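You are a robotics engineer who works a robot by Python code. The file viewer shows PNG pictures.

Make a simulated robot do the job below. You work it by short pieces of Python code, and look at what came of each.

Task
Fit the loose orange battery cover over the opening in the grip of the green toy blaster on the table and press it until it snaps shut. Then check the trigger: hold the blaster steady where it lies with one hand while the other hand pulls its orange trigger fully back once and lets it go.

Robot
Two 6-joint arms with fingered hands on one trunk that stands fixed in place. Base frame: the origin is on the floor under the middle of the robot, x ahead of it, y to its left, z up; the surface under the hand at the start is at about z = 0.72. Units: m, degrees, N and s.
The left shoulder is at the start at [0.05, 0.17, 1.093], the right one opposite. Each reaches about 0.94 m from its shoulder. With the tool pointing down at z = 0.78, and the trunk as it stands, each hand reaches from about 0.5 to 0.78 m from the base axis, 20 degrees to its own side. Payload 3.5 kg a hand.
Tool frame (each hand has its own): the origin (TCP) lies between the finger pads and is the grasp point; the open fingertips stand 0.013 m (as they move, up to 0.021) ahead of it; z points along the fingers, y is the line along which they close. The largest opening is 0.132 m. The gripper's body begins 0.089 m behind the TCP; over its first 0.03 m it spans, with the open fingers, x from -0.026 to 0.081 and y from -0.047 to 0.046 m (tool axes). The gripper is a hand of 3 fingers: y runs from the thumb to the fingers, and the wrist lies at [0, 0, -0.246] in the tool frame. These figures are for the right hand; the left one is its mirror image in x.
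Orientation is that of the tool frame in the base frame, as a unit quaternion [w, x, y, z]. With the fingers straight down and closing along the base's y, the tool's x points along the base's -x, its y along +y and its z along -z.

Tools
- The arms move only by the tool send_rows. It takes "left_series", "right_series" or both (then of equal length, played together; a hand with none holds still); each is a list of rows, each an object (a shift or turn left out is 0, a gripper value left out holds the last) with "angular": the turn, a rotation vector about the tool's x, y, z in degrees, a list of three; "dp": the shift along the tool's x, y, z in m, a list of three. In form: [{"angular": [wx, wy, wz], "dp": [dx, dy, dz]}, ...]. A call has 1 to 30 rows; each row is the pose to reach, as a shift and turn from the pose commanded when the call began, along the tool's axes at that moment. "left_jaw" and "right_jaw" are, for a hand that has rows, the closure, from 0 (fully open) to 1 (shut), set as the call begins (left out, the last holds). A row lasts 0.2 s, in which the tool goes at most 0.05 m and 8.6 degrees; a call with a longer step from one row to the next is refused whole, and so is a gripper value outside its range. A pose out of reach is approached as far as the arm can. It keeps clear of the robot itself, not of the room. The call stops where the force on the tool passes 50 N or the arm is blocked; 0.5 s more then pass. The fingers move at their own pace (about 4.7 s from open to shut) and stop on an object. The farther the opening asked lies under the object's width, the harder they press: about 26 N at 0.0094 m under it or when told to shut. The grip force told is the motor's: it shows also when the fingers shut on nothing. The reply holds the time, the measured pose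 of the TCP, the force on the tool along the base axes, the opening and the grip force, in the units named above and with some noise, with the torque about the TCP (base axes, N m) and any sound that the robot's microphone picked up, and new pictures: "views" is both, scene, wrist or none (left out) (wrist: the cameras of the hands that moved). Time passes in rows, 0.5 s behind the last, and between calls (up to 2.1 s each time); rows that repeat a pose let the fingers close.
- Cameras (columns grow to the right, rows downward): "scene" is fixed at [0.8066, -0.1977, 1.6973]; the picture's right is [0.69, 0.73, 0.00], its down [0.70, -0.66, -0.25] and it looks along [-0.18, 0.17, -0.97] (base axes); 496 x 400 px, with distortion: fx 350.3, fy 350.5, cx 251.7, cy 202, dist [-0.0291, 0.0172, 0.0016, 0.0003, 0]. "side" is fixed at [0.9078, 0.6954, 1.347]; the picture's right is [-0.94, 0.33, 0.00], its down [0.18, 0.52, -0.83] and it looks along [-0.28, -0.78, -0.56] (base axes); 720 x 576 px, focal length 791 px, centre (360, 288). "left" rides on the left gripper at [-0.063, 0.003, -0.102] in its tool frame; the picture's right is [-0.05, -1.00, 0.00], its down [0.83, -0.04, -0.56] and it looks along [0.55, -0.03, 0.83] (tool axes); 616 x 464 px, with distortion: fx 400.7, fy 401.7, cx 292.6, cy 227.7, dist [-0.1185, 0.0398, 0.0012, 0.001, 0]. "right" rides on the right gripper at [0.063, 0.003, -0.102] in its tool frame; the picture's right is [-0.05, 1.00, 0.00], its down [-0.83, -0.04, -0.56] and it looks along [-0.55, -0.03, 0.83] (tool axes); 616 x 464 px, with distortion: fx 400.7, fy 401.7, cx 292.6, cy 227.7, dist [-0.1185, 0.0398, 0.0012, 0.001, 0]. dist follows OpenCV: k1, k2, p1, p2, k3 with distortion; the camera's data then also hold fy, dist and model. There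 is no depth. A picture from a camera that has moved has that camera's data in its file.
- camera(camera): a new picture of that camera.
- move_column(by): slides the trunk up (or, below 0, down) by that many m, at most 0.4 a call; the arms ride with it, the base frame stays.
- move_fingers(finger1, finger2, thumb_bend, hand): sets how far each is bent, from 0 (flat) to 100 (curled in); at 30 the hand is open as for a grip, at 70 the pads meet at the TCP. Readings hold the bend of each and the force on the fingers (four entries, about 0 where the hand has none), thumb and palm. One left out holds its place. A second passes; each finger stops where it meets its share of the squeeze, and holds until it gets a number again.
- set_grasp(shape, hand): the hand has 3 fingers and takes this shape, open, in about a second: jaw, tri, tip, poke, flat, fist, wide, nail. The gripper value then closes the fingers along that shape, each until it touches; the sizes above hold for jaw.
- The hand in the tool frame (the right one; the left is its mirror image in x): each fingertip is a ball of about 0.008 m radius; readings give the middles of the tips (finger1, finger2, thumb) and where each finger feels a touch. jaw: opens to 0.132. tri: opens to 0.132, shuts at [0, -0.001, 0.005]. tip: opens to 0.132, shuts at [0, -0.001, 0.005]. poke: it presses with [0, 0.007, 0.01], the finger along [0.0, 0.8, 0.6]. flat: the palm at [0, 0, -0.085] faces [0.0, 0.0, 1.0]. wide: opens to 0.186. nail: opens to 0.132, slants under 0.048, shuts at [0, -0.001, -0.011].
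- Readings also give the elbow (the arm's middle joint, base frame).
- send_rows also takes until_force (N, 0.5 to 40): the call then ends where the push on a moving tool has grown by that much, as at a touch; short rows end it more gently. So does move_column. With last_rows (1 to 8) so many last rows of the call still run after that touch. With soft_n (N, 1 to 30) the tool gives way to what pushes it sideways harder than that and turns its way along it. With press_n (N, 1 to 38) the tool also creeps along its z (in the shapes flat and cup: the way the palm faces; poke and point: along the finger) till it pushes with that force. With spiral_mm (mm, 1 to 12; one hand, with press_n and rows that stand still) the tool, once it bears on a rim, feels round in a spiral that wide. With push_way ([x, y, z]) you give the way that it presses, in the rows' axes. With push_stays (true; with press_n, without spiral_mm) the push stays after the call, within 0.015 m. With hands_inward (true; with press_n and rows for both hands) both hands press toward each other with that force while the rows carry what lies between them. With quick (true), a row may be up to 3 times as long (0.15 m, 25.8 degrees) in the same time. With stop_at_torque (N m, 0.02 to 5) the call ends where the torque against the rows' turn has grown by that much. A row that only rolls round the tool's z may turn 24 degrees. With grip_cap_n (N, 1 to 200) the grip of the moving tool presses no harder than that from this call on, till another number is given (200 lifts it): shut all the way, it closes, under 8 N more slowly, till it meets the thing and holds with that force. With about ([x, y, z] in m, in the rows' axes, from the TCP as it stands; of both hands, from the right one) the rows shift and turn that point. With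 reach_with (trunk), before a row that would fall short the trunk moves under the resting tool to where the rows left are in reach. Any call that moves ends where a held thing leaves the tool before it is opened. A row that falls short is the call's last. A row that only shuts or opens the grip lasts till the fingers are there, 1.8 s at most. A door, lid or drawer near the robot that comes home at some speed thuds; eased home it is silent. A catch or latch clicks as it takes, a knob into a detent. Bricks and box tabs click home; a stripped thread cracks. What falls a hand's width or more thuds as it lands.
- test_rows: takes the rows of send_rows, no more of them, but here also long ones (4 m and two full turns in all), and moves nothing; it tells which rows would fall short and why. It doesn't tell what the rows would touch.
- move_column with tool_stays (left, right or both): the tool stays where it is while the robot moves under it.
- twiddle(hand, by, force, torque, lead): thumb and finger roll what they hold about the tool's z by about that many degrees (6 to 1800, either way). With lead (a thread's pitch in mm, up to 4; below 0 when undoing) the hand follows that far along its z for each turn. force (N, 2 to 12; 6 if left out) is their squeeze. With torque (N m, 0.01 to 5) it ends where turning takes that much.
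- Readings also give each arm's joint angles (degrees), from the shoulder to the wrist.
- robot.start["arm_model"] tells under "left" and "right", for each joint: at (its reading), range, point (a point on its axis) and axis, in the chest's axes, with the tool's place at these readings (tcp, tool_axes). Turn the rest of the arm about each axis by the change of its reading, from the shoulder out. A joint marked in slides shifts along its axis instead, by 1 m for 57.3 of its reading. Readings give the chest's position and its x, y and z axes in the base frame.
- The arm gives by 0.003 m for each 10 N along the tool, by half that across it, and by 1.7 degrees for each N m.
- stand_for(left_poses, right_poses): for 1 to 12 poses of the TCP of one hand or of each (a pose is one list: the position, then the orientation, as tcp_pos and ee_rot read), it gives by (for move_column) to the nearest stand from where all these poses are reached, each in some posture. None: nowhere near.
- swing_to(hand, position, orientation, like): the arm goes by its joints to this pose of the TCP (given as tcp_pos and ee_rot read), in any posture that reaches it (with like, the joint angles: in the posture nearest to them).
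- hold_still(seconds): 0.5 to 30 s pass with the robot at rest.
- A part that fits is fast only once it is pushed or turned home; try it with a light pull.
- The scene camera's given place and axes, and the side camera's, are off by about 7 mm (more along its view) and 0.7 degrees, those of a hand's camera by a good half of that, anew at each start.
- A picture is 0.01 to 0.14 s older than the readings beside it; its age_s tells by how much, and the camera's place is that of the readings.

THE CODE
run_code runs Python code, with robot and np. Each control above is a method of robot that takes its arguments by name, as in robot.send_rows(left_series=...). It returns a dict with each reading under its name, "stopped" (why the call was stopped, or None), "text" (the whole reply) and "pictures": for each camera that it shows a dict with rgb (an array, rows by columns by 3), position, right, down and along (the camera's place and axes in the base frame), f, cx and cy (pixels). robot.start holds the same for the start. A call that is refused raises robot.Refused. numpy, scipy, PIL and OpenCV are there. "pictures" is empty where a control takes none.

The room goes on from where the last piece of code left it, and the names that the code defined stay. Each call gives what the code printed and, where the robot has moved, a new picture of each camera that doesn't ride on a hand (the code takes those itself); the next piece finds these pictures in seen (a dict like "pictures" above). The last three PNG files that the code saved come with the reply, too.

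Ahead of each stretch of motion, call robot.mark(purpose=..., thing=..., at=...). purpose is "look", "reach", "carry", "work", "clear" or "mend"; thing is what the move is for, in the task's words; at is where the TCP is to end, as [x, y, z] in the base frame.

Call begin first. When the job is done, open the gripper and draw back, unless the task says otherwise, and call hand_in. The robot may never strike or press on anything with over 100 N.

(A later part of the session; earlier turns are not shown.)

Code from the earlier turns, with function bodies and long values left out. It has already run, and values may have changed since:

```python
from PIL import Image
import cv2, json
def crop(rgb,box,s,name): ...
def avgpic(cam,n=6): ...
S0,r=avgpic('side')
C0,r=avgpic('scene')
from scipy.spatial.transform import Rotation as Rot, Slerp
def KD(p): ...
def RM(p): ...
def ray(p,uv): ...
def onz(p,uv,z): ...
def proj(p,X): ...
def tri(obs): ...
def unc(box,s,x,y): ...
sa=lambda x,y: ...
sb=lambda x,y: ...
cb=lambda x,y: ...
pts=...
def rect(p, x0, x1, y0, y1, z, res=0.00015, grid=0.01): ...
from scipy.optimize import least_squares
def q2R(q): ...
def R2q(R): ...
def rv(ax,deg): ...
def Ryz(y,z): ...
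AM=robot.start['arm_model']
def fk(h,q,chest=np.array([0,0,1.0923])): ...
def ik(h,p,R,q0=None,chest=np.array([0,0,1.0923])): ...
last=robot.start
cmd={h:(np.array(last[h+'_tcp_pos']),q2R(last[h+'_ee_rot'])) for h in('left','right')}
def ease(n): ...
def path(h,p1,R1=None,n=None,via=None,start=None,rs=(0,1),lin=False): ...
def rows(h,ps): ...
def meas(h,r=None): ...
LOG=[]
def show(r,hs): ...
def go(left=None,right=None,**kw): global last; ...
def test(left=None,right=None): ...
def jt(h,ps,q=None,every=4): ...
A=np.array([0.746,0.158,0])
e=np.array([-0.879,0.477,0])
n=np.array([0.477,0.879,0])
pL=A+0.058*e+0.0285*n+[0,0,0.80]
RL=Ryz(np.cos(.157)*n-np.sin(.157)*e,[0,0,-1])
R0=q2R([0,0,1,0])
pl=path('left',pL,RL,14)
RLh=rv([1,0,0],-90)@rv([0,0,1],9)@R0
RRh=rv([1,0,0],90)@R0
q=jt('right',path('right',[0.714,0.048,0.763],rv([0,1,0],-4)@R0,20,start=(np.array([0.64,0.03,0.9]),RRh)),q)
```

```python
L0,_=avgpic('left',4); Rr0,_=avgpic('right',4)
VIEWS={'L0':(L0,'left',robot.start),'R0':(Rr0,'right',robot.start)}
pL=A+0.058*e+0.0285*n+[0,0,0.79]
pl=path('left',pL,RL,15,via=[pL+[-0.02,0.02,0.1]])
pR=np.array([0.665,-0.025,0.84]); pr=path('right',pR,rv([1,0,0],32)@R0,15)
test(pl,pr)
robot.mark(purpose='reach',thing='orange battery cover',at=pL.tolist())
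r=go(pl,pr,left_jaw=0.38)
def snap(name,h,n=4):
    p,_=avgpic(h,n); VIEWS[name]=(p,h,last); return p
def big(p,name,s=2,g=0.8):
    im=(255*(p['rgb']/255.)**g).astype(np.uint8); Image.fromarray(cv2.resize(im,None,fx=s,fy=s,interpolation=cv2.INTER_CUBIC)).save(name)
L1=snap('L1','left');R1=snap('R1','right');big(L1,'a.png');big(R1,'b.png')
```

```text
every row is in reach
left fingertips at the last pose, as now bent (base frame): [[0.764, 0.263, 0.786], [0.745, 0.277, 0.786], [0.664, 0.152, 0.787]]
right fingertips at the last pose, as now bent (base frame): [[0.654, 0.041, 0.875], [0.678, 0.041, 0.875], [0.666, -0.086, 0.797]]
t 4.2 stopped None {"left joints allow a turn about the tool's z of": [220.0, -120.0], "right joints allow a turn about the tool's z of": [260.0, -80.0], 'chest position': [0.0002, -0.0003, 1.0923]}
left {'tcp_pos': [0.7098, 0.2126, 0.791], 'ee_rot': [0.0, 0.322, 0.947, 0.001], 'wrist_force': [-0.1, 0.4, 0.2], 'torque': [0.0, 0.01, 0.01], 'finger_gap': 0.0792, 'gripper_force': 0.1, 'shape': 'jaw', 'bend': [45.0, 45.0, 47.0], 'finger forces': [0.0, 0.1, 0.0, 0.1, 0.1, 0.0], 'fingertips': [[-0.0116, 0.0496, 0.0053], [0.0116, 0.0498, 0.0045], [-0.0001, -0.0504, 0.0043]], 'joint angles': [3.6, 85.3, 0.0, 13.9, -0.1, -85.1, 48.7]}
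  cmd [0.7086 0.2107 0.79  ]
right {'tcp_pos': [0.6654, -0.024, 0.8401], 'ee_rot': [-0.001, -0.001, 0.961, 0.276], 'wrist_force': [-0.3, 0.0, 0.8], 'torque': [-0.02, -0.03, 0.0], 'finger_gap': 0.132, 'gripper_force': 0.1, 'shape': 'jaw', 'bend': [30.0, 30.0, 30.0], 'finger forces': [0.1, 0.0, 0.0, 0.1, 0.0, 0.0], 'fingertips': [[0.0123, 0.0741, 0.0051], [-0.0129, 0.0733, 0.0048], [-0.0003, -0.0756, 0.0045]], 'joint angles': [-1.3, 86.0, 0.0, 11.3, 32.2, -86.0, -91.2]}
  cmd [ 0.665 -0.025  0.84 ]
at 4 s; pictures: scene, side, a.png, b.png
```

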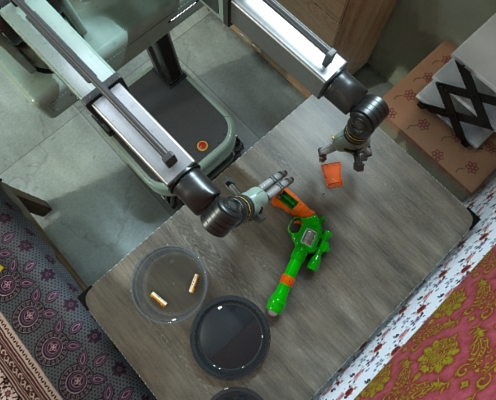

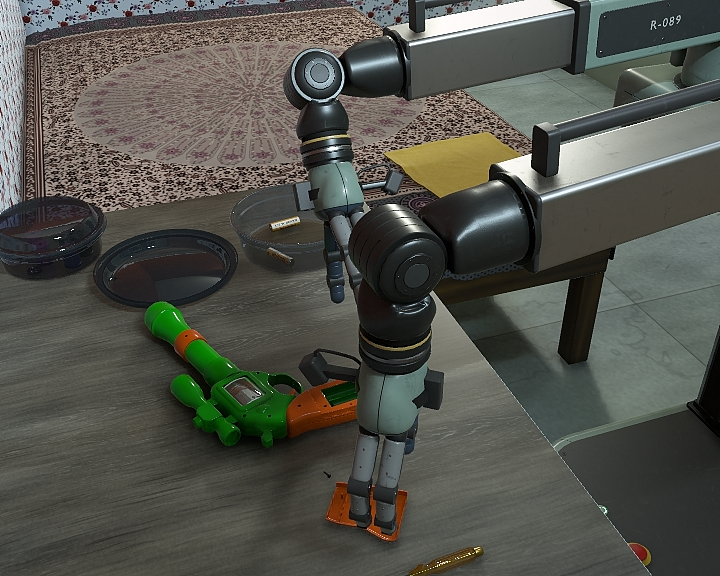

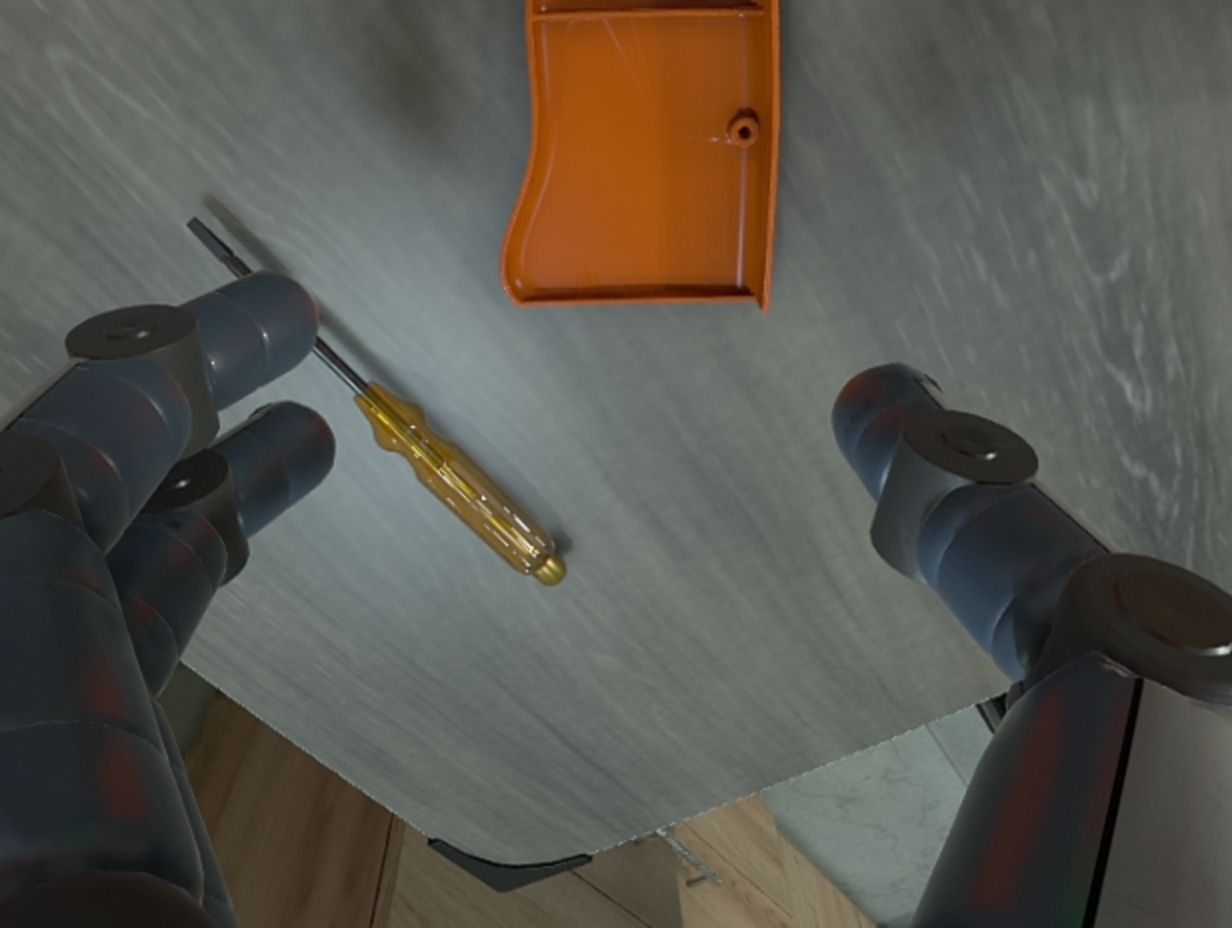

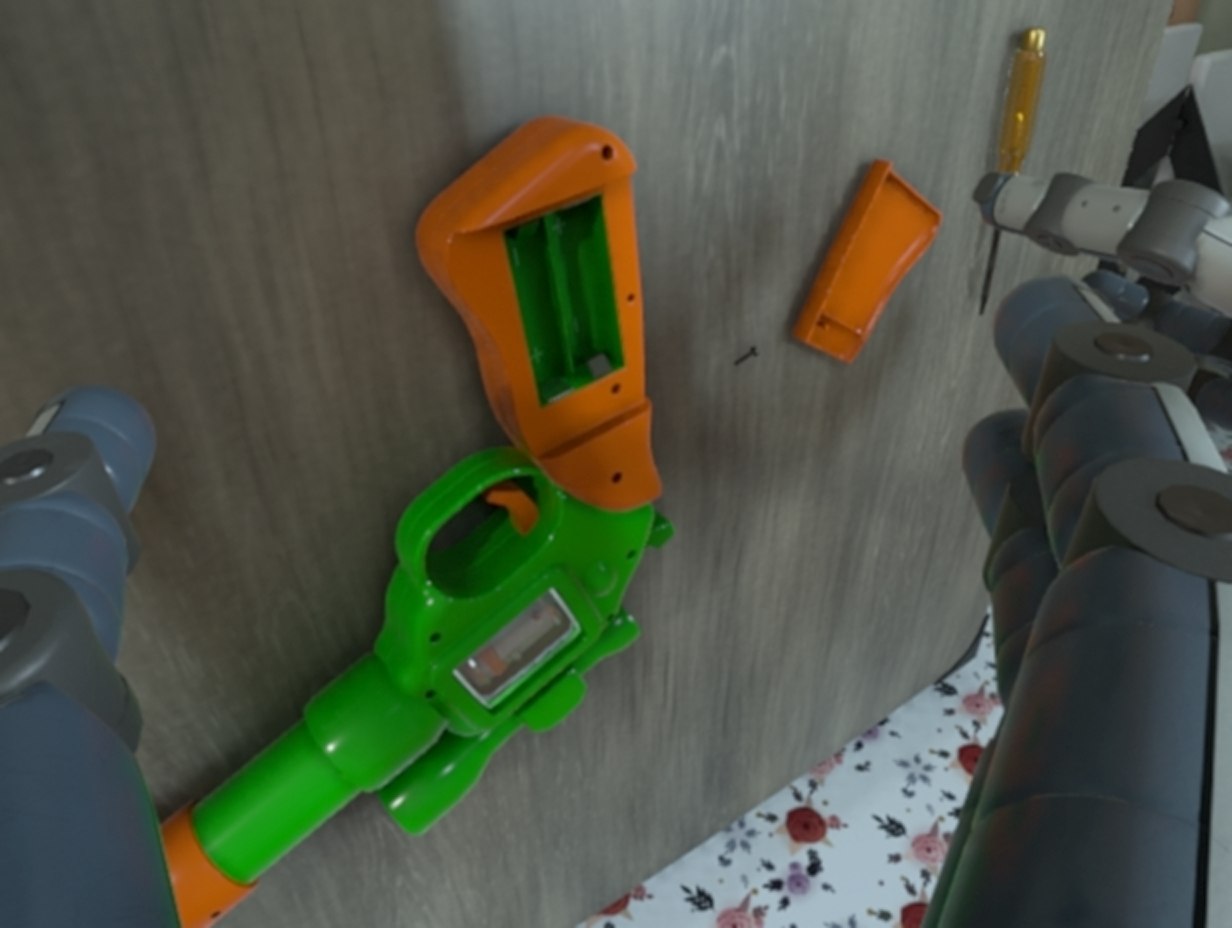

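```python
for h in('left','right'):
    for i in range(4):
        p=robot.camera(camera=h)['pictures'][h]; print(h,p['position'],p['along'],p['right'])
def circ(im,p,X,r,s,col=(0,255,0)):
    o=np.array(p['position']);d=X-o;D=np.linalg.norm(d);d=d/D;a=np.cross(d,[0.3,0.5,0.8]);a/=np.linalg.norm(a);b=np.cross(d,a)
    th=np.linspace(0,2*np.pi,60);rr=r*D/np.sqrt(D*D-r*r)
    uv=proj(p,X+rr*(np.outer(np.cos(th),a)+np.outer(np.sin(th),b)))
    cv2.polylines(im,[np.round(((uv+.5)*s-.5)*16).astype(np.int32)],True,col,1,cv2.LINE_AA,4)
def up(p,s=2,g=0.7):
    im=(255*(p['rgb']/255.)**g).astype(np.uint8); return cv2.resize(im,None,fx=s,fy=s,interpolation=cv2.INTER_CUBIC)
im=up(L1);t,R=meas('left')
for f in last['left_fingertips']: circ(im,L1,t+R@f,0.008,2)
Image.fromarray(im).save('a.png')
crop(up(L1,1),(235,0,405,165),6,'b.png'); crop(up(R1,1),(385,65,495,195),8,'c.png')
print(last['text'])
```

```text
left [0.7608 0.1776 0.8933] [-0.4541  0.3174 -0.8324] [-0.57   -0.8216 -0.0022]
left [0.7608 0.1776 0.8933] [-0.4541  0.3174 -0.8324] [-0.57   -0.8216 -0.0022]
left [0.7608 0.1776 0.8933] [-0.4541  0.3174 -0.8324] [-0.57   -0.8216 -0.0022]
left [0.7608 0.1776 0.8933] [-0.4541  0.3174 -0.8324] [-0.57   -0.8216 -0.0022]
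right [ 0.6031 -0.0753  0.928 ] [ 0.5514  0.4189 -0.7214] [0.0507 0.8464 0.5302]
right [ 0.6031 -0.0753  0.928 ] [ 0.5514  0.4189 -0.7214] [0.0507 0.8464 0.5302]
right [ 0.6031 -0.0753  0.928 ] [ 0.5514  0.4189 -0.7214] [0.0507 0.8464 0.5302]
right [ 0.6031 -0.0753  0.928 ] [ 0.5514  0.4189 -0.7214] [0.0507 0.8464 0.5302]
t: 4.2
left_tcp_pos: [0.7098, 0.2126, 0.791]
left_ee_rot: [0.0, 0.322, 0.947, 0.001]
left_wrist_force: [-0.1, 0.4, 0.2]
left_torque: [0.0, 0.01, 0.01]
left_finger_gap: 0.0792
left_gripper_force: 0.1
left_shape: jaw
left_bend: [45.0, 45.0, 47.0]
left_finger forces: [0.0, 0.1, 0.0, 0.1, 0.1, 0.0]
left_fingertips: [[-0.0116, 0.0496, 0.0053], [0.0116, 0.0498, 0.0045], [-0.0001, -0.0504, 0.0043]]
left_joint angles: [3.6, 85.3, 0.0, 13.9, -0.1, -85.1, 48.7]
left_elbow: [0.6064, 0.2054, 1.0456]
right_tcp_pos: [0.6654, -0.024, 0.8401]
right_ee_rot: [-0.001, -0.001, 0.961, 0.276]
right_wrist_force: [-0.3, 0.0, 0.8]
right_torque: [-0.02, -0.03, 0.0]
right_finger_gap: 0.132
right_gripper_force: 0.1
right_shape: jaw
right_bend: [30.0, 30.0, 30.0]
right_finger forces: [0.1, 0.0, 0.0, 0.1, 0.0, 0.0]
right_fingertips: [[0.0123, 0.0741, 0.0051], [-0.0129, 0.0733, 0.0048], [-0.0003, -0.0756, 0.0045]]
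right_joint angles: [-1.3, 86.0, 0.0, 11.3, 32.2, -86.0, -91.2]
right_elbow: [0.5673, -0.1581, 1.0557]
left joints allow a turn about the tool's z of: [220.0, -120.0]
right joints allow a turn about the tool's z of: [260.0, -80.0]
trunk travel left (down, up): [-0.578, 0.132]
chest position: [0.0002, -0.0003, 1.0923]
chest axes: [[1.0, 0.0, -0.0004], [0.0, 1.0, -0.0001], [0.0004, 0.0001, 1.0]]
at 4 s; pictures: a.png, b.png, c.png
```

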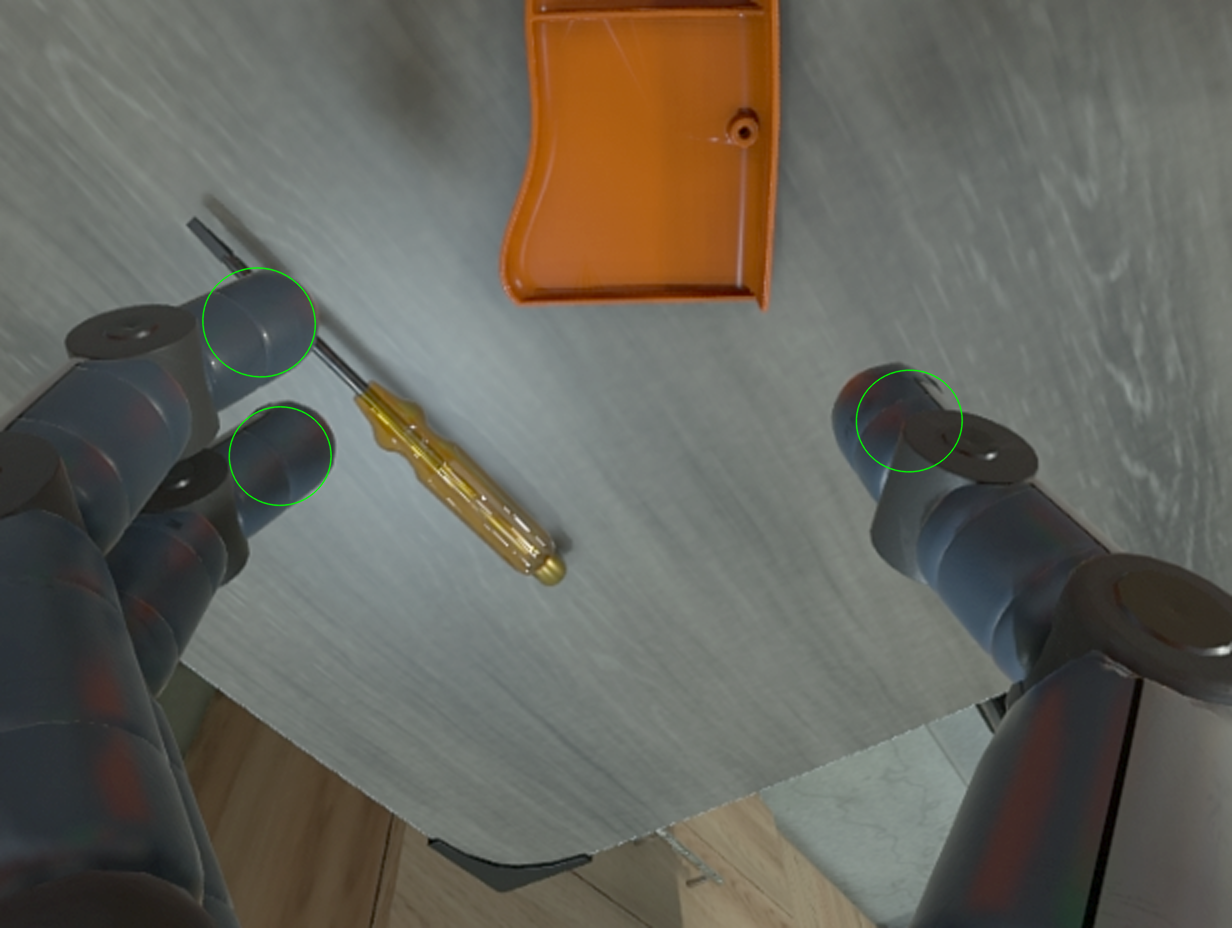

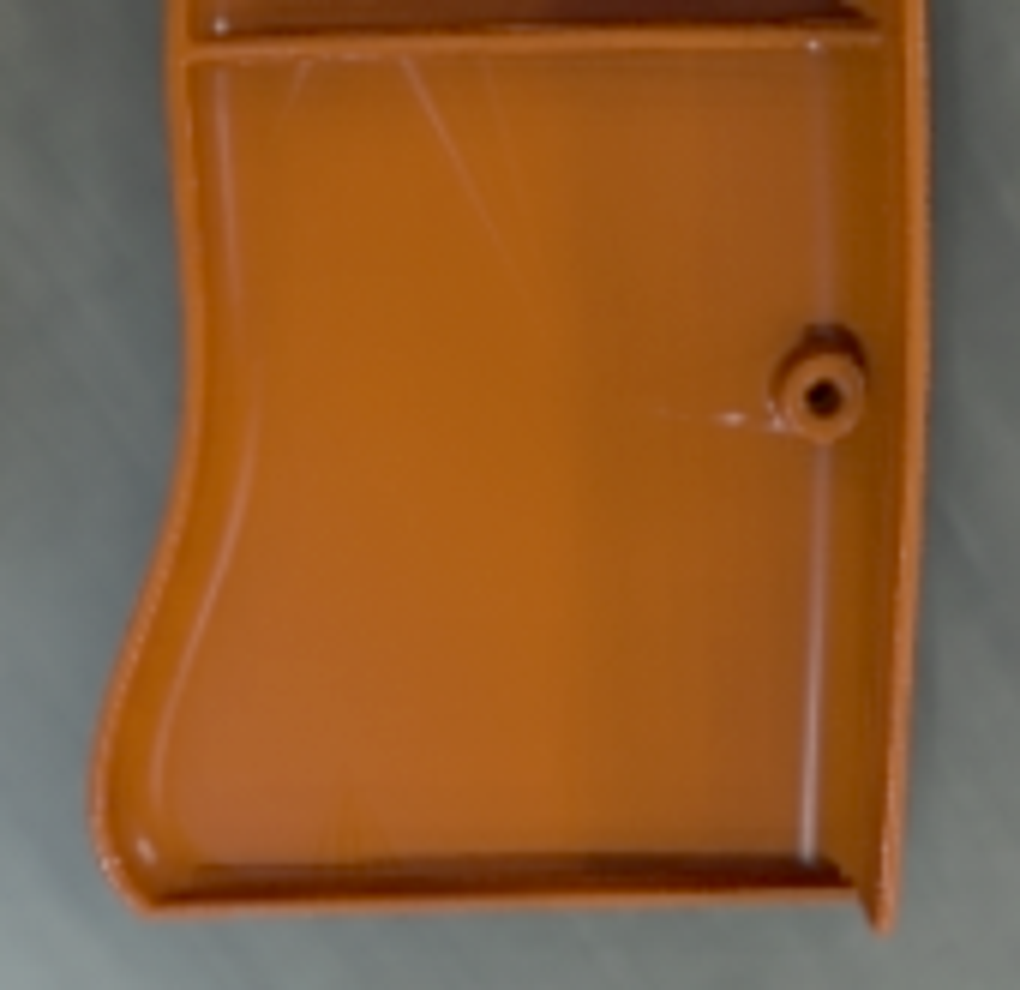

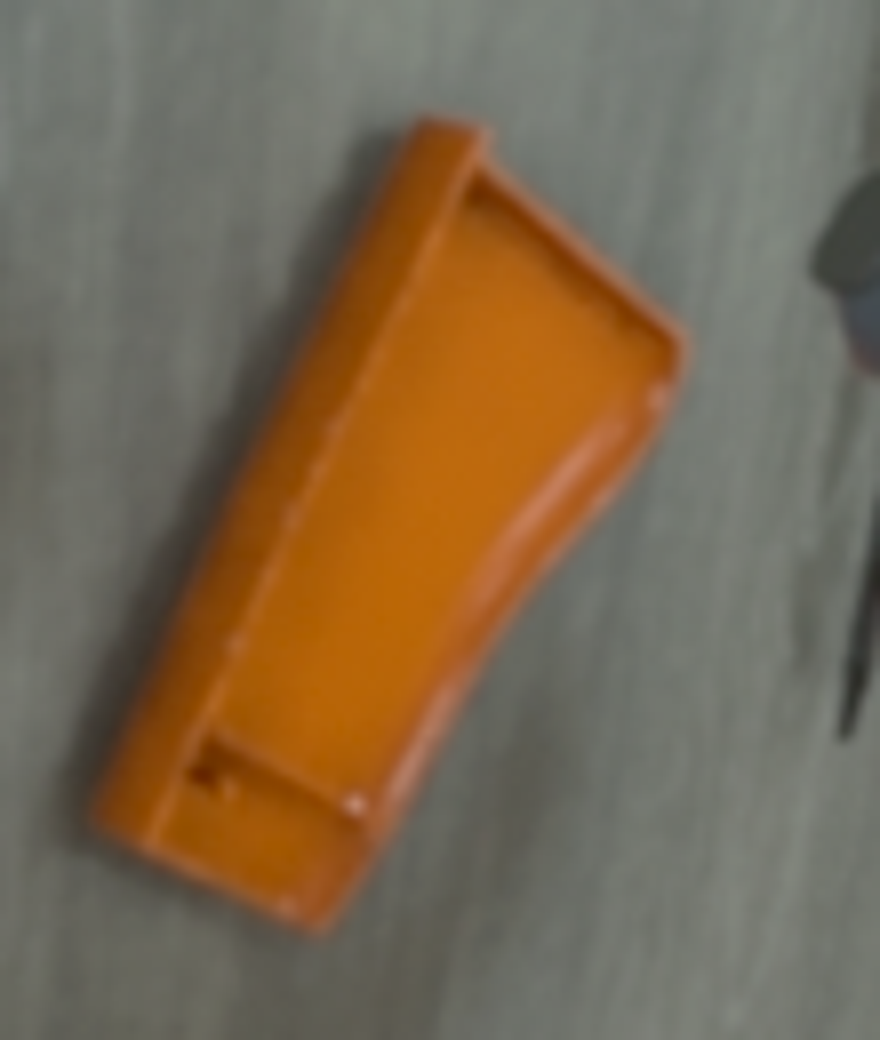

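```python
VIEWS['S0']=(S0,'side',None);VIEWS['C0']=(C0,'scene',None)
ims=[rect(VIEWS[k][0],0.48,0.98,-0.2,0.42,0.722,res=0.001,grid=0.1) for k in('S0','C0','L1','R1','L0','R0')]
Image.fromarray(np.vstack([np.hstack(ims[:3]),np.hstack(ims[3:])])).save('a.png')
crop(up(R1,1),(195,50,345,270),5,'b.png')
```

```text
at 4 s; pictures: a.png, b.png
```

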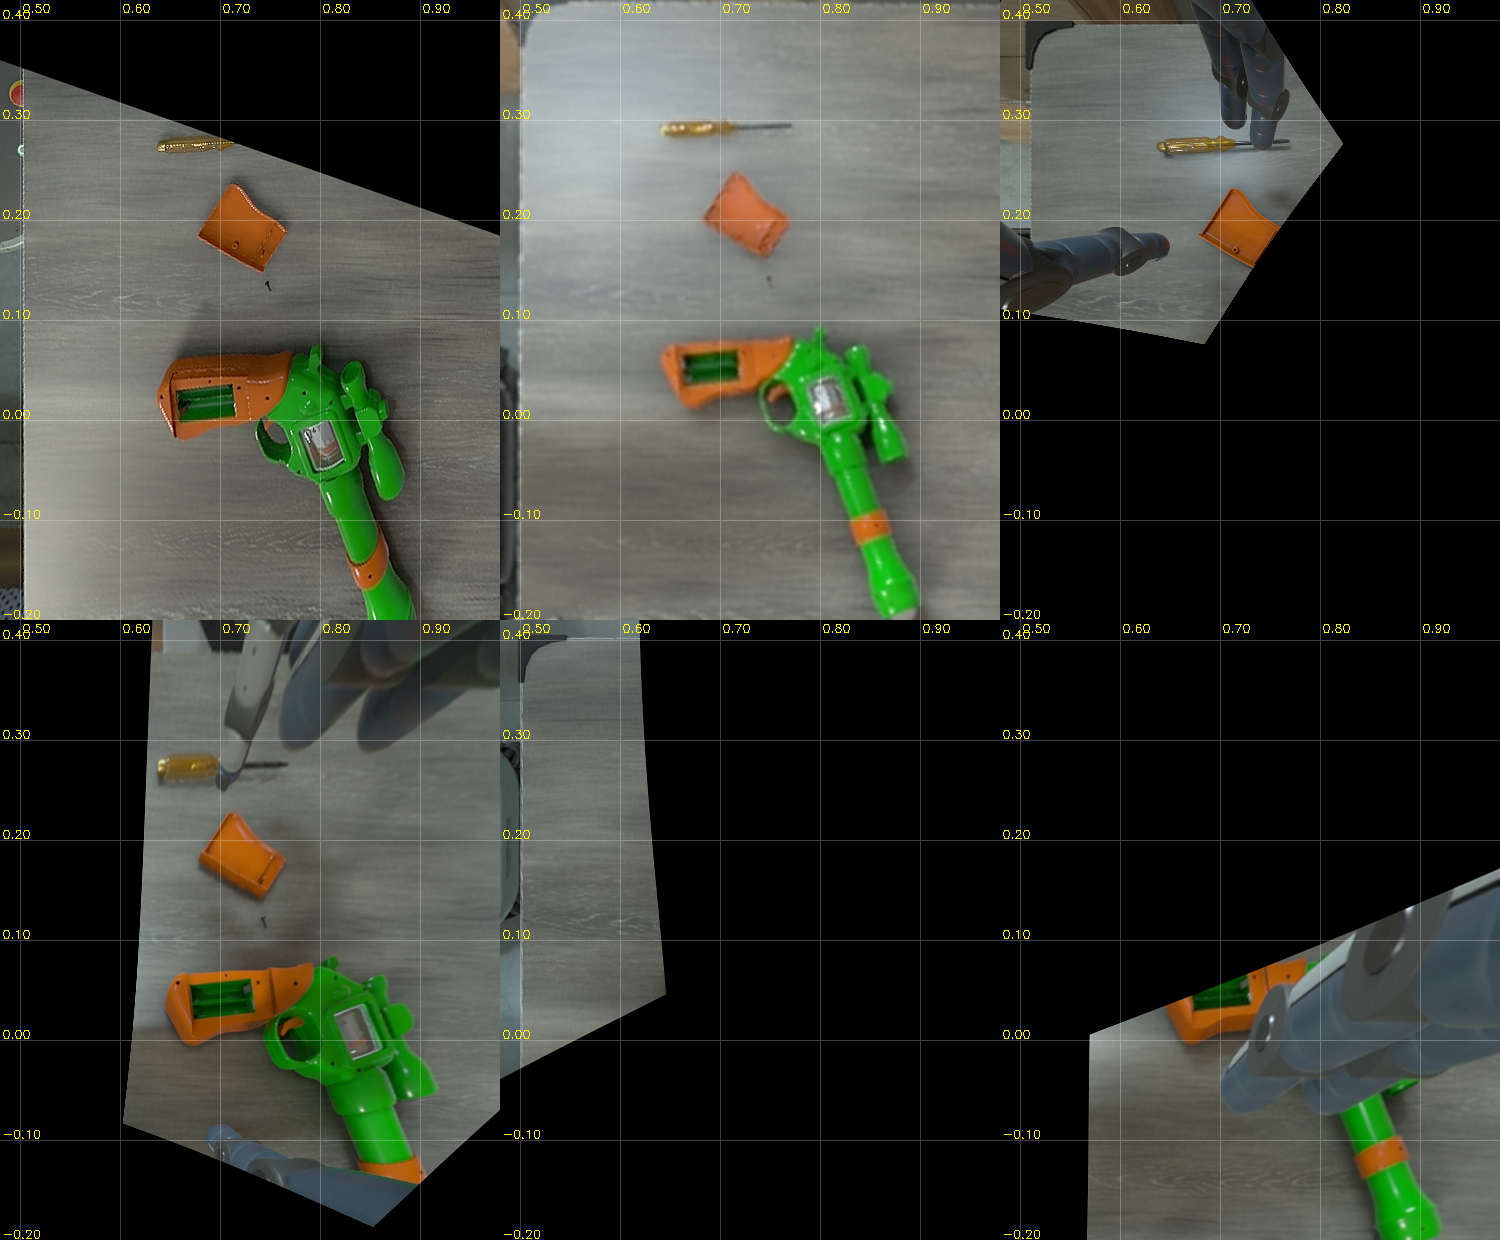

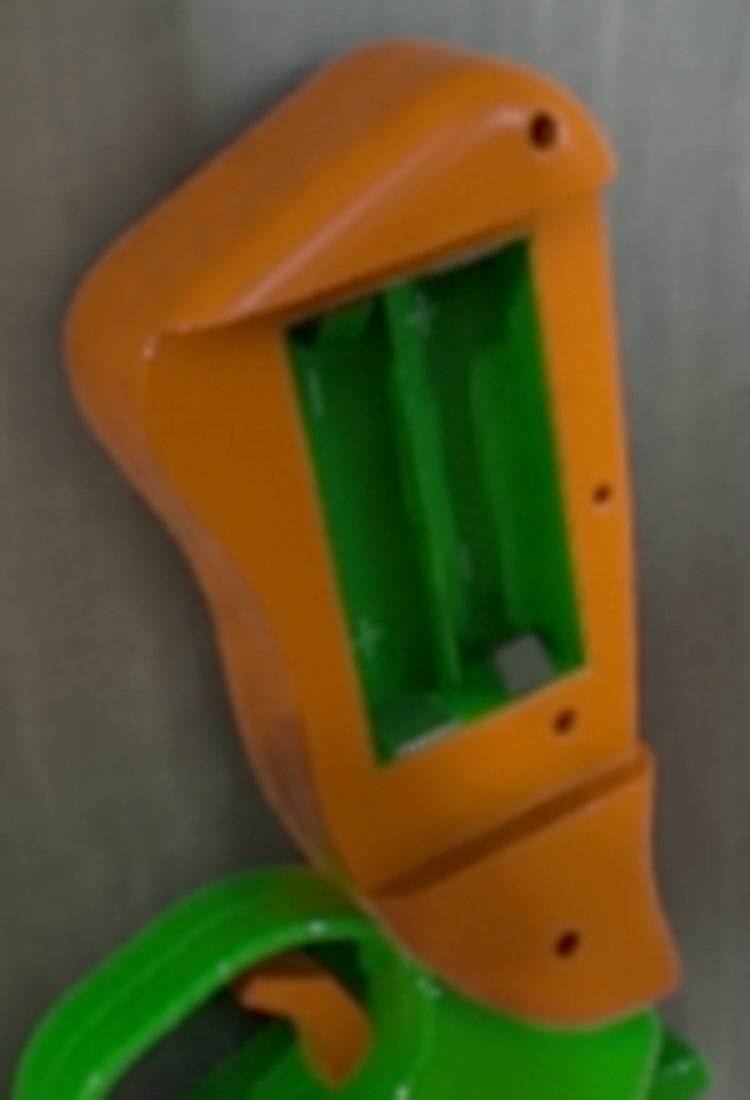

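```python
rb=lambda x,y:unc((195,50),5,x,y); rc=lambda x,y:unc((385,65),8,x,y); lb=lambda x,y:unc((235,0),6,x,y); h2=lambda x,y:unc((0,0),2,x,y); s4=lambda x,y:unc((130,290),4,x,y)
OBS={k:{'S0':a,'C0':b} for k,(a,b) in pts.items()}
for k,v in {'bay1':(377,768),'bay2':(285,327),'bay3':(531,234),'bay4':(586,667),'hole1':(567,943),'hole2':(564,721),'hole3':(543,130)}.items(): OBS[k]['R1']=rb(*v)
OBS['hole4']['R1']=h2(631,554); OBS['screw']['R1']=h2(754,351)
OBS['hole5']={'S0':sb(726,391),'R1':rb(601,493)}
OBS['hole6']={'S0':s4(512,331),'R1':h2(435,637)}
OBS['hole7']={'S0':s4(224,184),'R1':h2(216,914)}
OBS['covA']['R1']=rc(147,846);OBS['covB']['R1']=rc(486,127);OBS['covB']['L1']=lb(884,932)
OBS['boss']={'S0':sa(543,259),'L1':lb(822,397)}
OBS['sdtip']={'C0':cb(803,243),'L1':h2(191,220),'R1':h2(981,313)}
for k in('covC','covD','trigtip'): OBS.pop(k)
for k in('covA','covB'): OBS[k].pop('C0')
CAMS=['left','right','side','scene']; CAL={c:np.zeros(6) for c in CAMS}; VD={}; ZT=0.717
def corr(p,c,d=None):
    R=RM(p); q=dict(p); pos=np.array(p['position'])+R@c[:3]; R=R@Rot.from_rotvec(c[3:]).as_matrix()
    if d is not None: pos=pos+d[:3]; R=Rot.from_rotvec(d[3:]).as_matrix()@R
    q['position']=pos;q['right'],q['down'],q['along']=R.T; return q
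def V(k): p,c,_=VIEWS[k]; return corr(p,CAL[c],VD.get(k))
def nrm(p,uv):
    K,D=KD(p); return cv2.undistortPointsIter(np.array(uv,float).reshape(-1,1,2),K,D,None,None,(3,50,1e-9))[:,0]
TEX=[] # (viewa,viewb,na,nb,W)
EXTRA=[]
def BA(verbose=True):
    global ZT,PT
    names=list(OBS); used=sorted({v for o in OBS.values() for v in o}|{t[0] for t in TEX}|{t[1] for t in TEX})
    hv=[v for v in used if VIEWS[v][1] in('left','right')]
    X0=np.array([tri([(V(v),uv) for v,uv in OBS[k].items()])[0] for k in names])
    byv={v:([i for i,k in enumerate(names) if v in OBS[k]]) for v in used}
    nn={v:nrm(VIEWS[v][0],[OBS[names[i]][v] for i in byv[v]]) for v in used if byv[v]}
    x0=np.r_[np.concatenate([CAL[c] for c in CAMS]),np.concatenate([VD.get(v,np.zeros(6)) for v in hv]),ZT,X0.ravel()]
    sig={'left':[.0025]*3+[.005]*3,'right':[.0025]*3+[.005]*3,'side':[.005,.005,.009]+[.009]*3,'scene':[.005,.005,.009]+[.009]*3}
    def un(x):
        cal={c:x[6*i:6*i+6] for i,c in enumerate(CAMS)}; vd={v:x[24+6*i:30+6*i] for i,v in enumerate(hv)}; j=24+6*len(hv)
        return cal,vd,x[j],x[j+1:].reshape(-1,3)
    def f(x,parts=False):
        cal,vd,zt,X=un(x); res={}
        PV={v:corr(VIEWS[v][0],cal[VIEWS[v][1]],vd.get(v)) for v in used}; RV={v:RM(PV[v]) for v in used}
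        res['prior']=np.concatenate([cal[c]/sig[c] for c in CAMS]+[vd[v]/([.0003]*3+[.001]*3) for v in hv])
        for v in nn:
            c=(X[byv[v]]-PV[v]['position'])@RV[v]; res[v]=((c[:,:2]/c[:,2:]-nn[v])*PV[v]['f']/0.4).ravel()
        def hit(v,n_):
            d=np.c_[n_,np.ones(len(n_))]@RV[v].T;o=PV[v]['position'];return (o+d*((zt-o[2])/d[:,2:]))[:,:2]
        for a,b,na,nb,W in TEX: res[a+b]=np.einsum('nij,nj->ni',W,hit(a,na)-hit(b,nb)).ravel()
        for i,g in enumerate(EXTRA): res['x%d'%i]=g(cal,vd,zt,dict(zip(names,X)))
        return res if parts else np.concatenate(list(res.values()))
    s=least_squares(f,x0,loss='soft_l1',f_scale=1.5,x_scale=0.001)
    cal,vd,ZT,X=un(s.x); CAL.update(cal);VD.update(vd);PT=dict(zip(names,X))
    sd=np.sqrt(np.diag(np.linalg.pinv(s.jac.T@s.jac)))
    if verbose:
        print('ZT',ZT,sd[24+6*len(hv)],{k:(len(v),round(float(np.sqrt((v**2).mean())),2)) for k,v in f(s.x,True).items()})
        for i,c in enumerate(CAMS): print(c,CAL[c],sd[6*i:6*i+6])
BA()
for k,v in PT.items(): print(k,v)
def plane(k,box,res):
    p=V(k); im=rect(p,*box,ZT,res=res,grid=None).astype(np.float32)
    m=MASK.get(k); 
    hsv=cv2.cvtColor(p['rgb'],cv2.COLOR_RGB2HSV); ok=((hsv[...,1]<90)&(hsv[...,2]>25)).astype(np.uint8)
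    if m is not None:
        for poly in m: cv2.fillPoly(ok,[np.array(poly,np.int32)],0)
    ok[:2]=0;ok[-2:]=0;ok[:,:2]=0;ok[:,-2:]=0
    q=dict(p);q['rgb']=np.dstack([cv2.erode(ok,np.ones((5,5),np.uint8))*255]*3); mk=rect(q,*box,ZT,res=res,grid=None)[...,0]>240
    g=np.log(im.mean(2)+5); w=mk.astype(np.float32)
    bl=lambda s:cv2.GaussianBlur(g*w,(0,0),s)/(cv2.GaussianBlur(w,(0,0),s)+1e-6)
    return (bl(0.0007/res)-bl(0.003/res))*w,mk
MASK={'L1':[[(0,140),(165,125),(175,230),(120,310),(125,464),(0,464)],[(410,175),(480,175),(616,280),(616,464),(440,464),(490,330),(425,280)]],
'R1':[[(0,185),(85,185),(95,464),(0,464)],[(480,80),(616,80),(616,464),(450,464),(490,300),(475,220)]],
'L0':[[(0,120),(110,120),(110,464),(0,464)],[(480,180),(616,180),(616,464),(440,464)]],
'R0':[[(0,185),(85,185),(95,464),(0,464)],[(490,130),(616,130),(616,464),(450,464),(490,300),(475,210)],[(90,0),(340,0),(365,330),(90,420)]]}
BOX=(0.515,0.98,-0.2,0.39)
ims=[np.clip(128+plane(k,BOX,0.001)[0]*2500,0,255).astype(np.uint8) for k in('S0','C0','L1','R1','L0','R0')]
Image.fromarray(np.vstack([np.hstack(ims[:3]),np.hstack(ims[3:])])).save('a.png')
```

```text
code10:49: RuntimeWarning: invalid value encountered in sqrt
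  sd=np.sqrt(np.diag(np.linalg.pinv(s.jac.T@s.jac)))
ZT 0.538385942305437 nan {'prior': (36, 0.41), 'C0': (20, 0.58), 'L1': (6, 0.07), 'R1': (30, 0.15), 'S0': (30, 0.26)}
left [ 0.0016 -0.0002 -0.0007  0.0002  0.0018 -0.0019] [0.0023 0.002  0.002  0.0049 0.005  0.004 ]
right [ 0.0018 -0.0014  0.0021 -0.0016 -0.0018  0.0012] [0.0023 0.0021 0.0022 0.0043 0.0042 0.0039]
side [-0.0012 -0.0018 -0.0041  0.0027 -0.0005 -0.0002] [0.0039 0.0041 0.0065 0.0048 0.0042 0.0051]
scene [-0.0025  0.0032 -0.0035 -0.0077 -0.0097 -0.0049] [0.0048 0.005  0.007  0.0053 0.0051 0.0051]
screw [0.7459 0.1285 0.7167]
covA [0.7436 0.1474 0.7262]
covB [0.6787 0.1838 0.727 ]
bay1 [0.7217 0.0202 0.7417]
bay2 [0.6667 0.0141 0.7421]
bay3 [0.6631 0.0446 0.742 ]
bay4 [0.7183 0.0506 0.7411]
hole1 [0.7537 0.0427 0.7466]
hole2 [0.7245 0.0469 0.7413]
hole3 [0.651  0.0437 0.7466]
hole4 [0.7893 0.0477 0.7464]
hole5 [0.6958 0.0534 0.7413]
hole6 [ 0.7845 -0.0276  0.7481]
hole7 [ 0.854  -0.1205  0.7533]
boss [0.7136 0.1685 0.7205]
sdtip [0.7683 0.279  0.7199]
at 4 s; pictures: a.png
```

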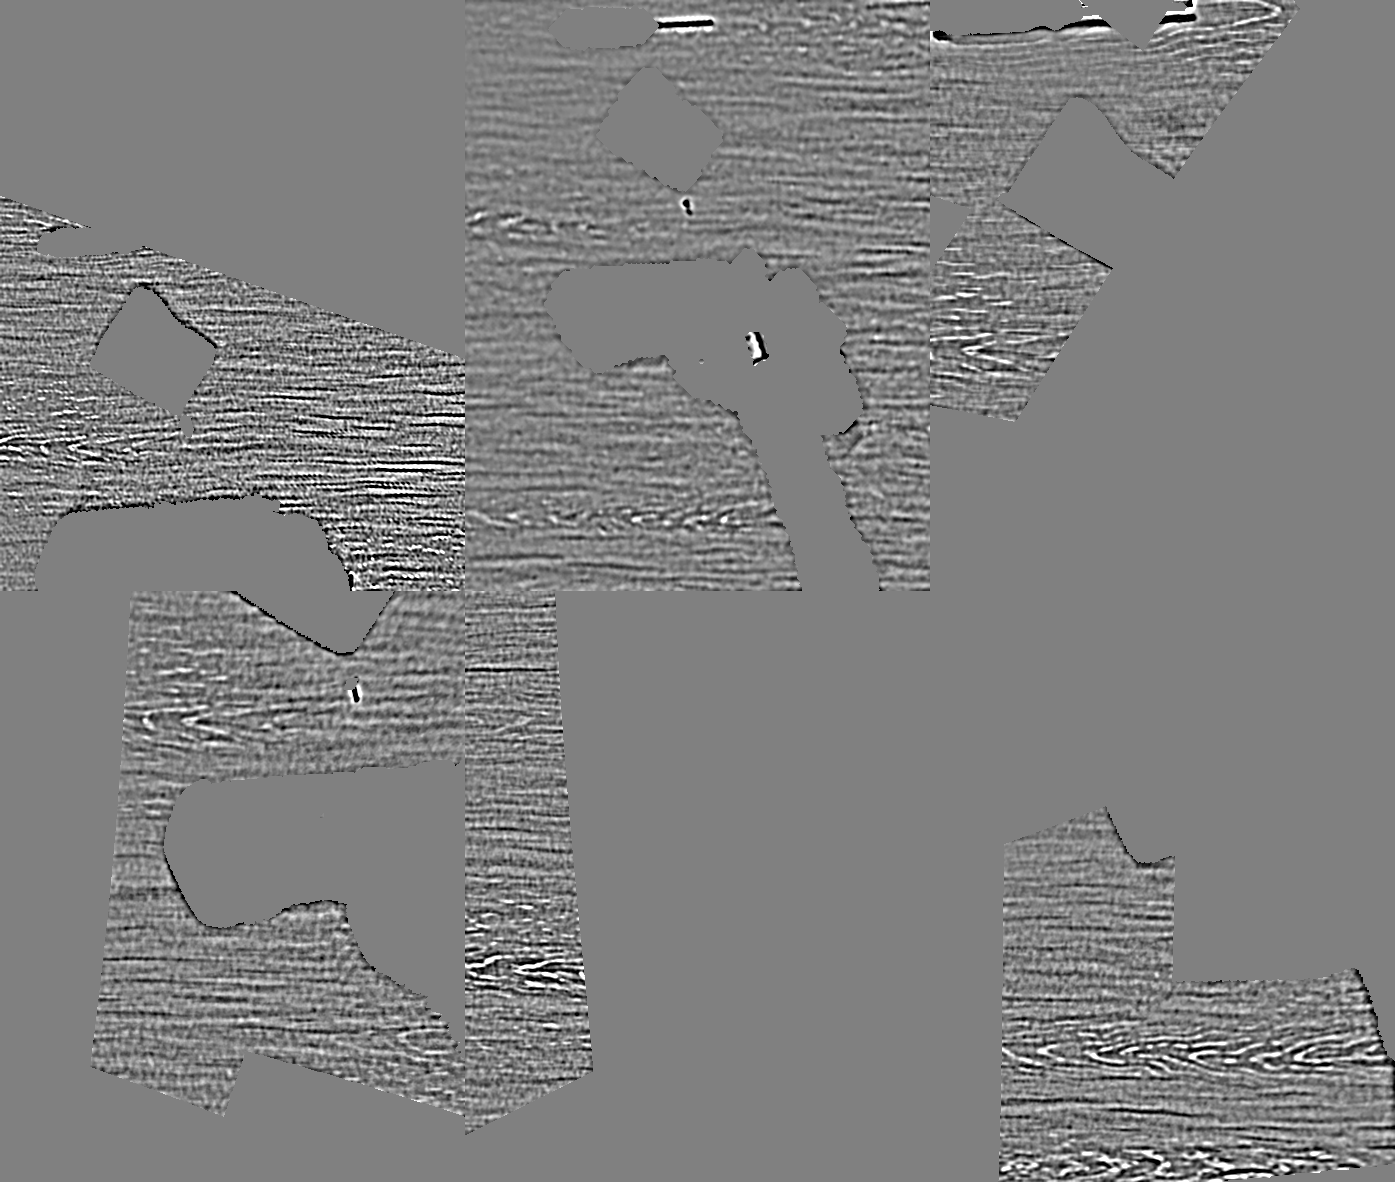

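```python
ZT=0.715
import itertools
def match(keys,search=0.006,res=0.0005,thr=0.6,pairs=None):
    PL={k:plane(k,BOX,res) for k in keys}; out=[]
    hx,hy=int(0.02/res),int(0.012/res); sr=int(search/res)
    for a,b in (pairs or itertools.combinations(keys,2)):
        (A_,ma),(B_,mb)=PL[a],PL[b]; na=[];nb=[];W=[];ds=[]
        both=ma&mb
        if both.sum()<2000: continue
        for r_ in range(hy+sr,A_.shape[0]-hy-sr,int(hy*1.3)):
            for c_ in range(hx+sr,A_.shape[1]-hx-sr,hx):
                if both[r_-hy:r_+hy,c_-hx:c_+hx].mean()<0.995: continue
                T=A_[r_-hy:r_+hy,c_-hx:c_+hx]
                if abs(T).max()>0.16: continue
                M=cv2.matchTemplate(B_[r_-hy-sr:r_+hy+sr,c_-hx-sr:c_+hx+sr],T,cv2.TM_CCOEFF_NORMED)
                j,i=np.unravel_index(M.argmax(),M.shape)
                if M[j,i]<thr or not(0<i<2*sr and 0<j<2*sr): continue
                g=np.array([M[j,i+1]-M[j,i-1],M[j+1,i]-M[j-1,i]])/2
                hxy=(M[j+1,i+1]+M[j-1,i-1]-M[j+1,i-1]-M[j-1,i+1])/4
                H=-np.array([[M[j,i+1]+M[j,i-1]-2*M[j,i],hxy],[hxy,M[j+1,i]+M[j-1,i]-2*M[j,i]]],float)
                ev,U=np.linalg.eigh(H*[[1,-1],[-1,1]])
                if ev[0]<=0: continue
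                d=np.array([i-sr,j-sr])+np.clip(np.linalg.solve(H,g),-1,1)
                Xa=np.array([BOX[0]+c_*res,BOX[3]-r_*res,ZT]);Xb=Xa+[d[0]*res,-d[1]*res,0]
                ca=(Xa-V(a)['position'])@RM(V(a));cb_=(Xb-V(b)['position'])@RM(V(b))
                sg=np.sqrt((1-M[j,i])/ev/30*res**2+(0.0003 if 'C0' in(a,b) else 0.00012)**2)
                na.append(ca[:2]/ca[2]);nb.append(cb_[:2]/cb_[2]);W.append((U/sg).T);ds.append(d*res)
        if len(na)>=2: out.append((a,b,np.array(na),np.array(nb),np.array(W)))
    return out
ks=['S0','C0','L1','R1','L0','R0']
TEX[:]=match(ks,thr=0.65);BA()
TEX[:]=match(ks,0.002,thr=0.55);BA()
for k,v in PT.items(): print(k,v, round(v[2]-ZT,4))
```

```text
ZT 0.7202971238063023 0.00142320882783 {'prior': (48, 0.71), 'C0': (20, 0.76), 'L1': (6, 0.36), 'R1': (30, 0.32), 'S0': (30, 0.33), 'S0C0': (494, 0.38), 'S0L1': (76, 0.21), 'S0R1': (166, 0.45), 'S0L0': (138, 0.3), 'S0R0': (146, 0.44), 'C0L1': (142, 0.39), 'C0R1': (284, 0.4), 'C0L0': (172, 0.37), 'C0R0': (172, 0.39), 'L1R1': (20, 0.24), 'L1L0': (78, 0.24), 'R1R0': (22, 0.37)}
left [ 0.002   0.0006 -0.0028 -0.0049  0.0072 -0.0012] [0.0008 0.001  0.0009 0.0009 0.0012 0.0014]
right [ 0.0025 -0.0029  0.0008 -0.0114  0.0054 -0.0026] [0.001  0.0008 0.001  0.0009 0.0011 0.0014]
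side [ 0.0028 -0.0066  0.0025  0.0001 -0.004   0.0032] [0.0013 0.0011 0.0013 0.0001 0.0012 0.0008]
scene [-0.0034  0.0026  0.0073 -0.0068 -0.0071 -0.0105] [0.0011 0.001  0.0012 0.0004 0.0008 0.0015]
ZT 0.720633190691188 0.0014022295742027041 {'prior': (48, 0.72), 'C0': (20, 0.76), 'L1': (6, 0.38), 'R1': (30, 0.33), 'S0': (30, 0.33), 'S0C0': (674, 0.37), 'S0L1': (78, 0.15), 'S0R1': (186, 0.29), 'S0L0': (146, 0.22), 'S0R0': (190, 0.32), 'C0L1': (146, 0.44), 'C0R1': (360, 0.41), 'C0L0': (184, 0.43), 'C0R0': (214, 0.38), 'L1R1': (26, 0.28), 'L1L0': (84, 0.19), 'R1R0': (24, 0.32)}
left [ 0.0021  0.0008 -0.003  -0.0048  0.0071 -0.0011] [0.0008 0.001  0.0009 0.0009 0.0012 0.0014]
right [ 0.0027 -0.0029  0.0005 -0.0115  0.0051 -0.0026] [0.001  0.0008 0.001  0.0008 0.0011 0.0014]
side [ 0.0028 -0.0069  0.0025  0.0001 -0.0039  0.0033] [0.0012 0.0011 0.0012 0.0001 0.0012 0.0008]
scene [-0.0036  0.0024  0.0072 -0.0068 -0.0071 -0.0103] [0.001  0.001  0.0012 0.0004 0.0007 0.0014]
screw [0.7448 0.128  0.7221] 0.0015
covA [0.7426 0.1467 0.7315] 0.0109
covB [0.6783 0.1827 0.7316] 0.011
bay1 [0.7207 0.0205 0.7464] 0.0257
bay2 [0.6662 0.0143 0.7463] 0.0257
bay3 [0.6626 0.0445 0.7462] 0.0256
bay4 [0.7173 0.0507 0.7458] 0.0252
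hole1 [0.7524 0.0429 0.7516] 0.031
hole2 [0.7235 0.047  0.7461] 0.0255
hole3 [0.6505 0.0435 0.7507] 0.0301
hole4 [0.7877 0.048  0.7517] 0.0311
hole5 [0.695  0.0533 0.7458] 0.0252
hole6 [ 0.7831 -0.0267  0.7531] 0.0325
hole7 [ 0.852  -0.1186  0.7588] 0.0382
boss [0.7132 0.1677 0.7258] 0.0052
sdtip [0.7666 0.2756 0.7268] 0.0061
at 4 s; pictures: none, as the robot has not moved
```

```python
Image.fromarray(np.hstack([rect(V(k),0.67,0.78,0.135,0.245,ZT+0.0053,res=0.00014) for k in('L1','S0')])).save('a.png')
Image.fromarray(np.vstack([rect(V(k),0.64,0.76,-0.012,0.068,0.746,res=0.000125) for k in('R1','S0')])).save('b.png')
im=up(L1);t,R=meas('left')
for f in last['left_fingertips']: circ(im,V('L1'),t+R@f,0.008,2)
im2=up(R1);t,R=meas('right')
for f in last['right_fingertips']: circ(im2,V('R1'),t+R@f,0.008,2)
im3=up(L0);t,R=meas('left',robot.start)
for f in robot.start['left_fingertips']: circ(im3,V('L0'),t+R@f,0.008,2)
Image.fromarray(np.vstack([im[230:600],im2[230:600],im3[230:600]])).save('c.png')
```

```text
at 4 s; pictures: a.png, b.png, c.png
```

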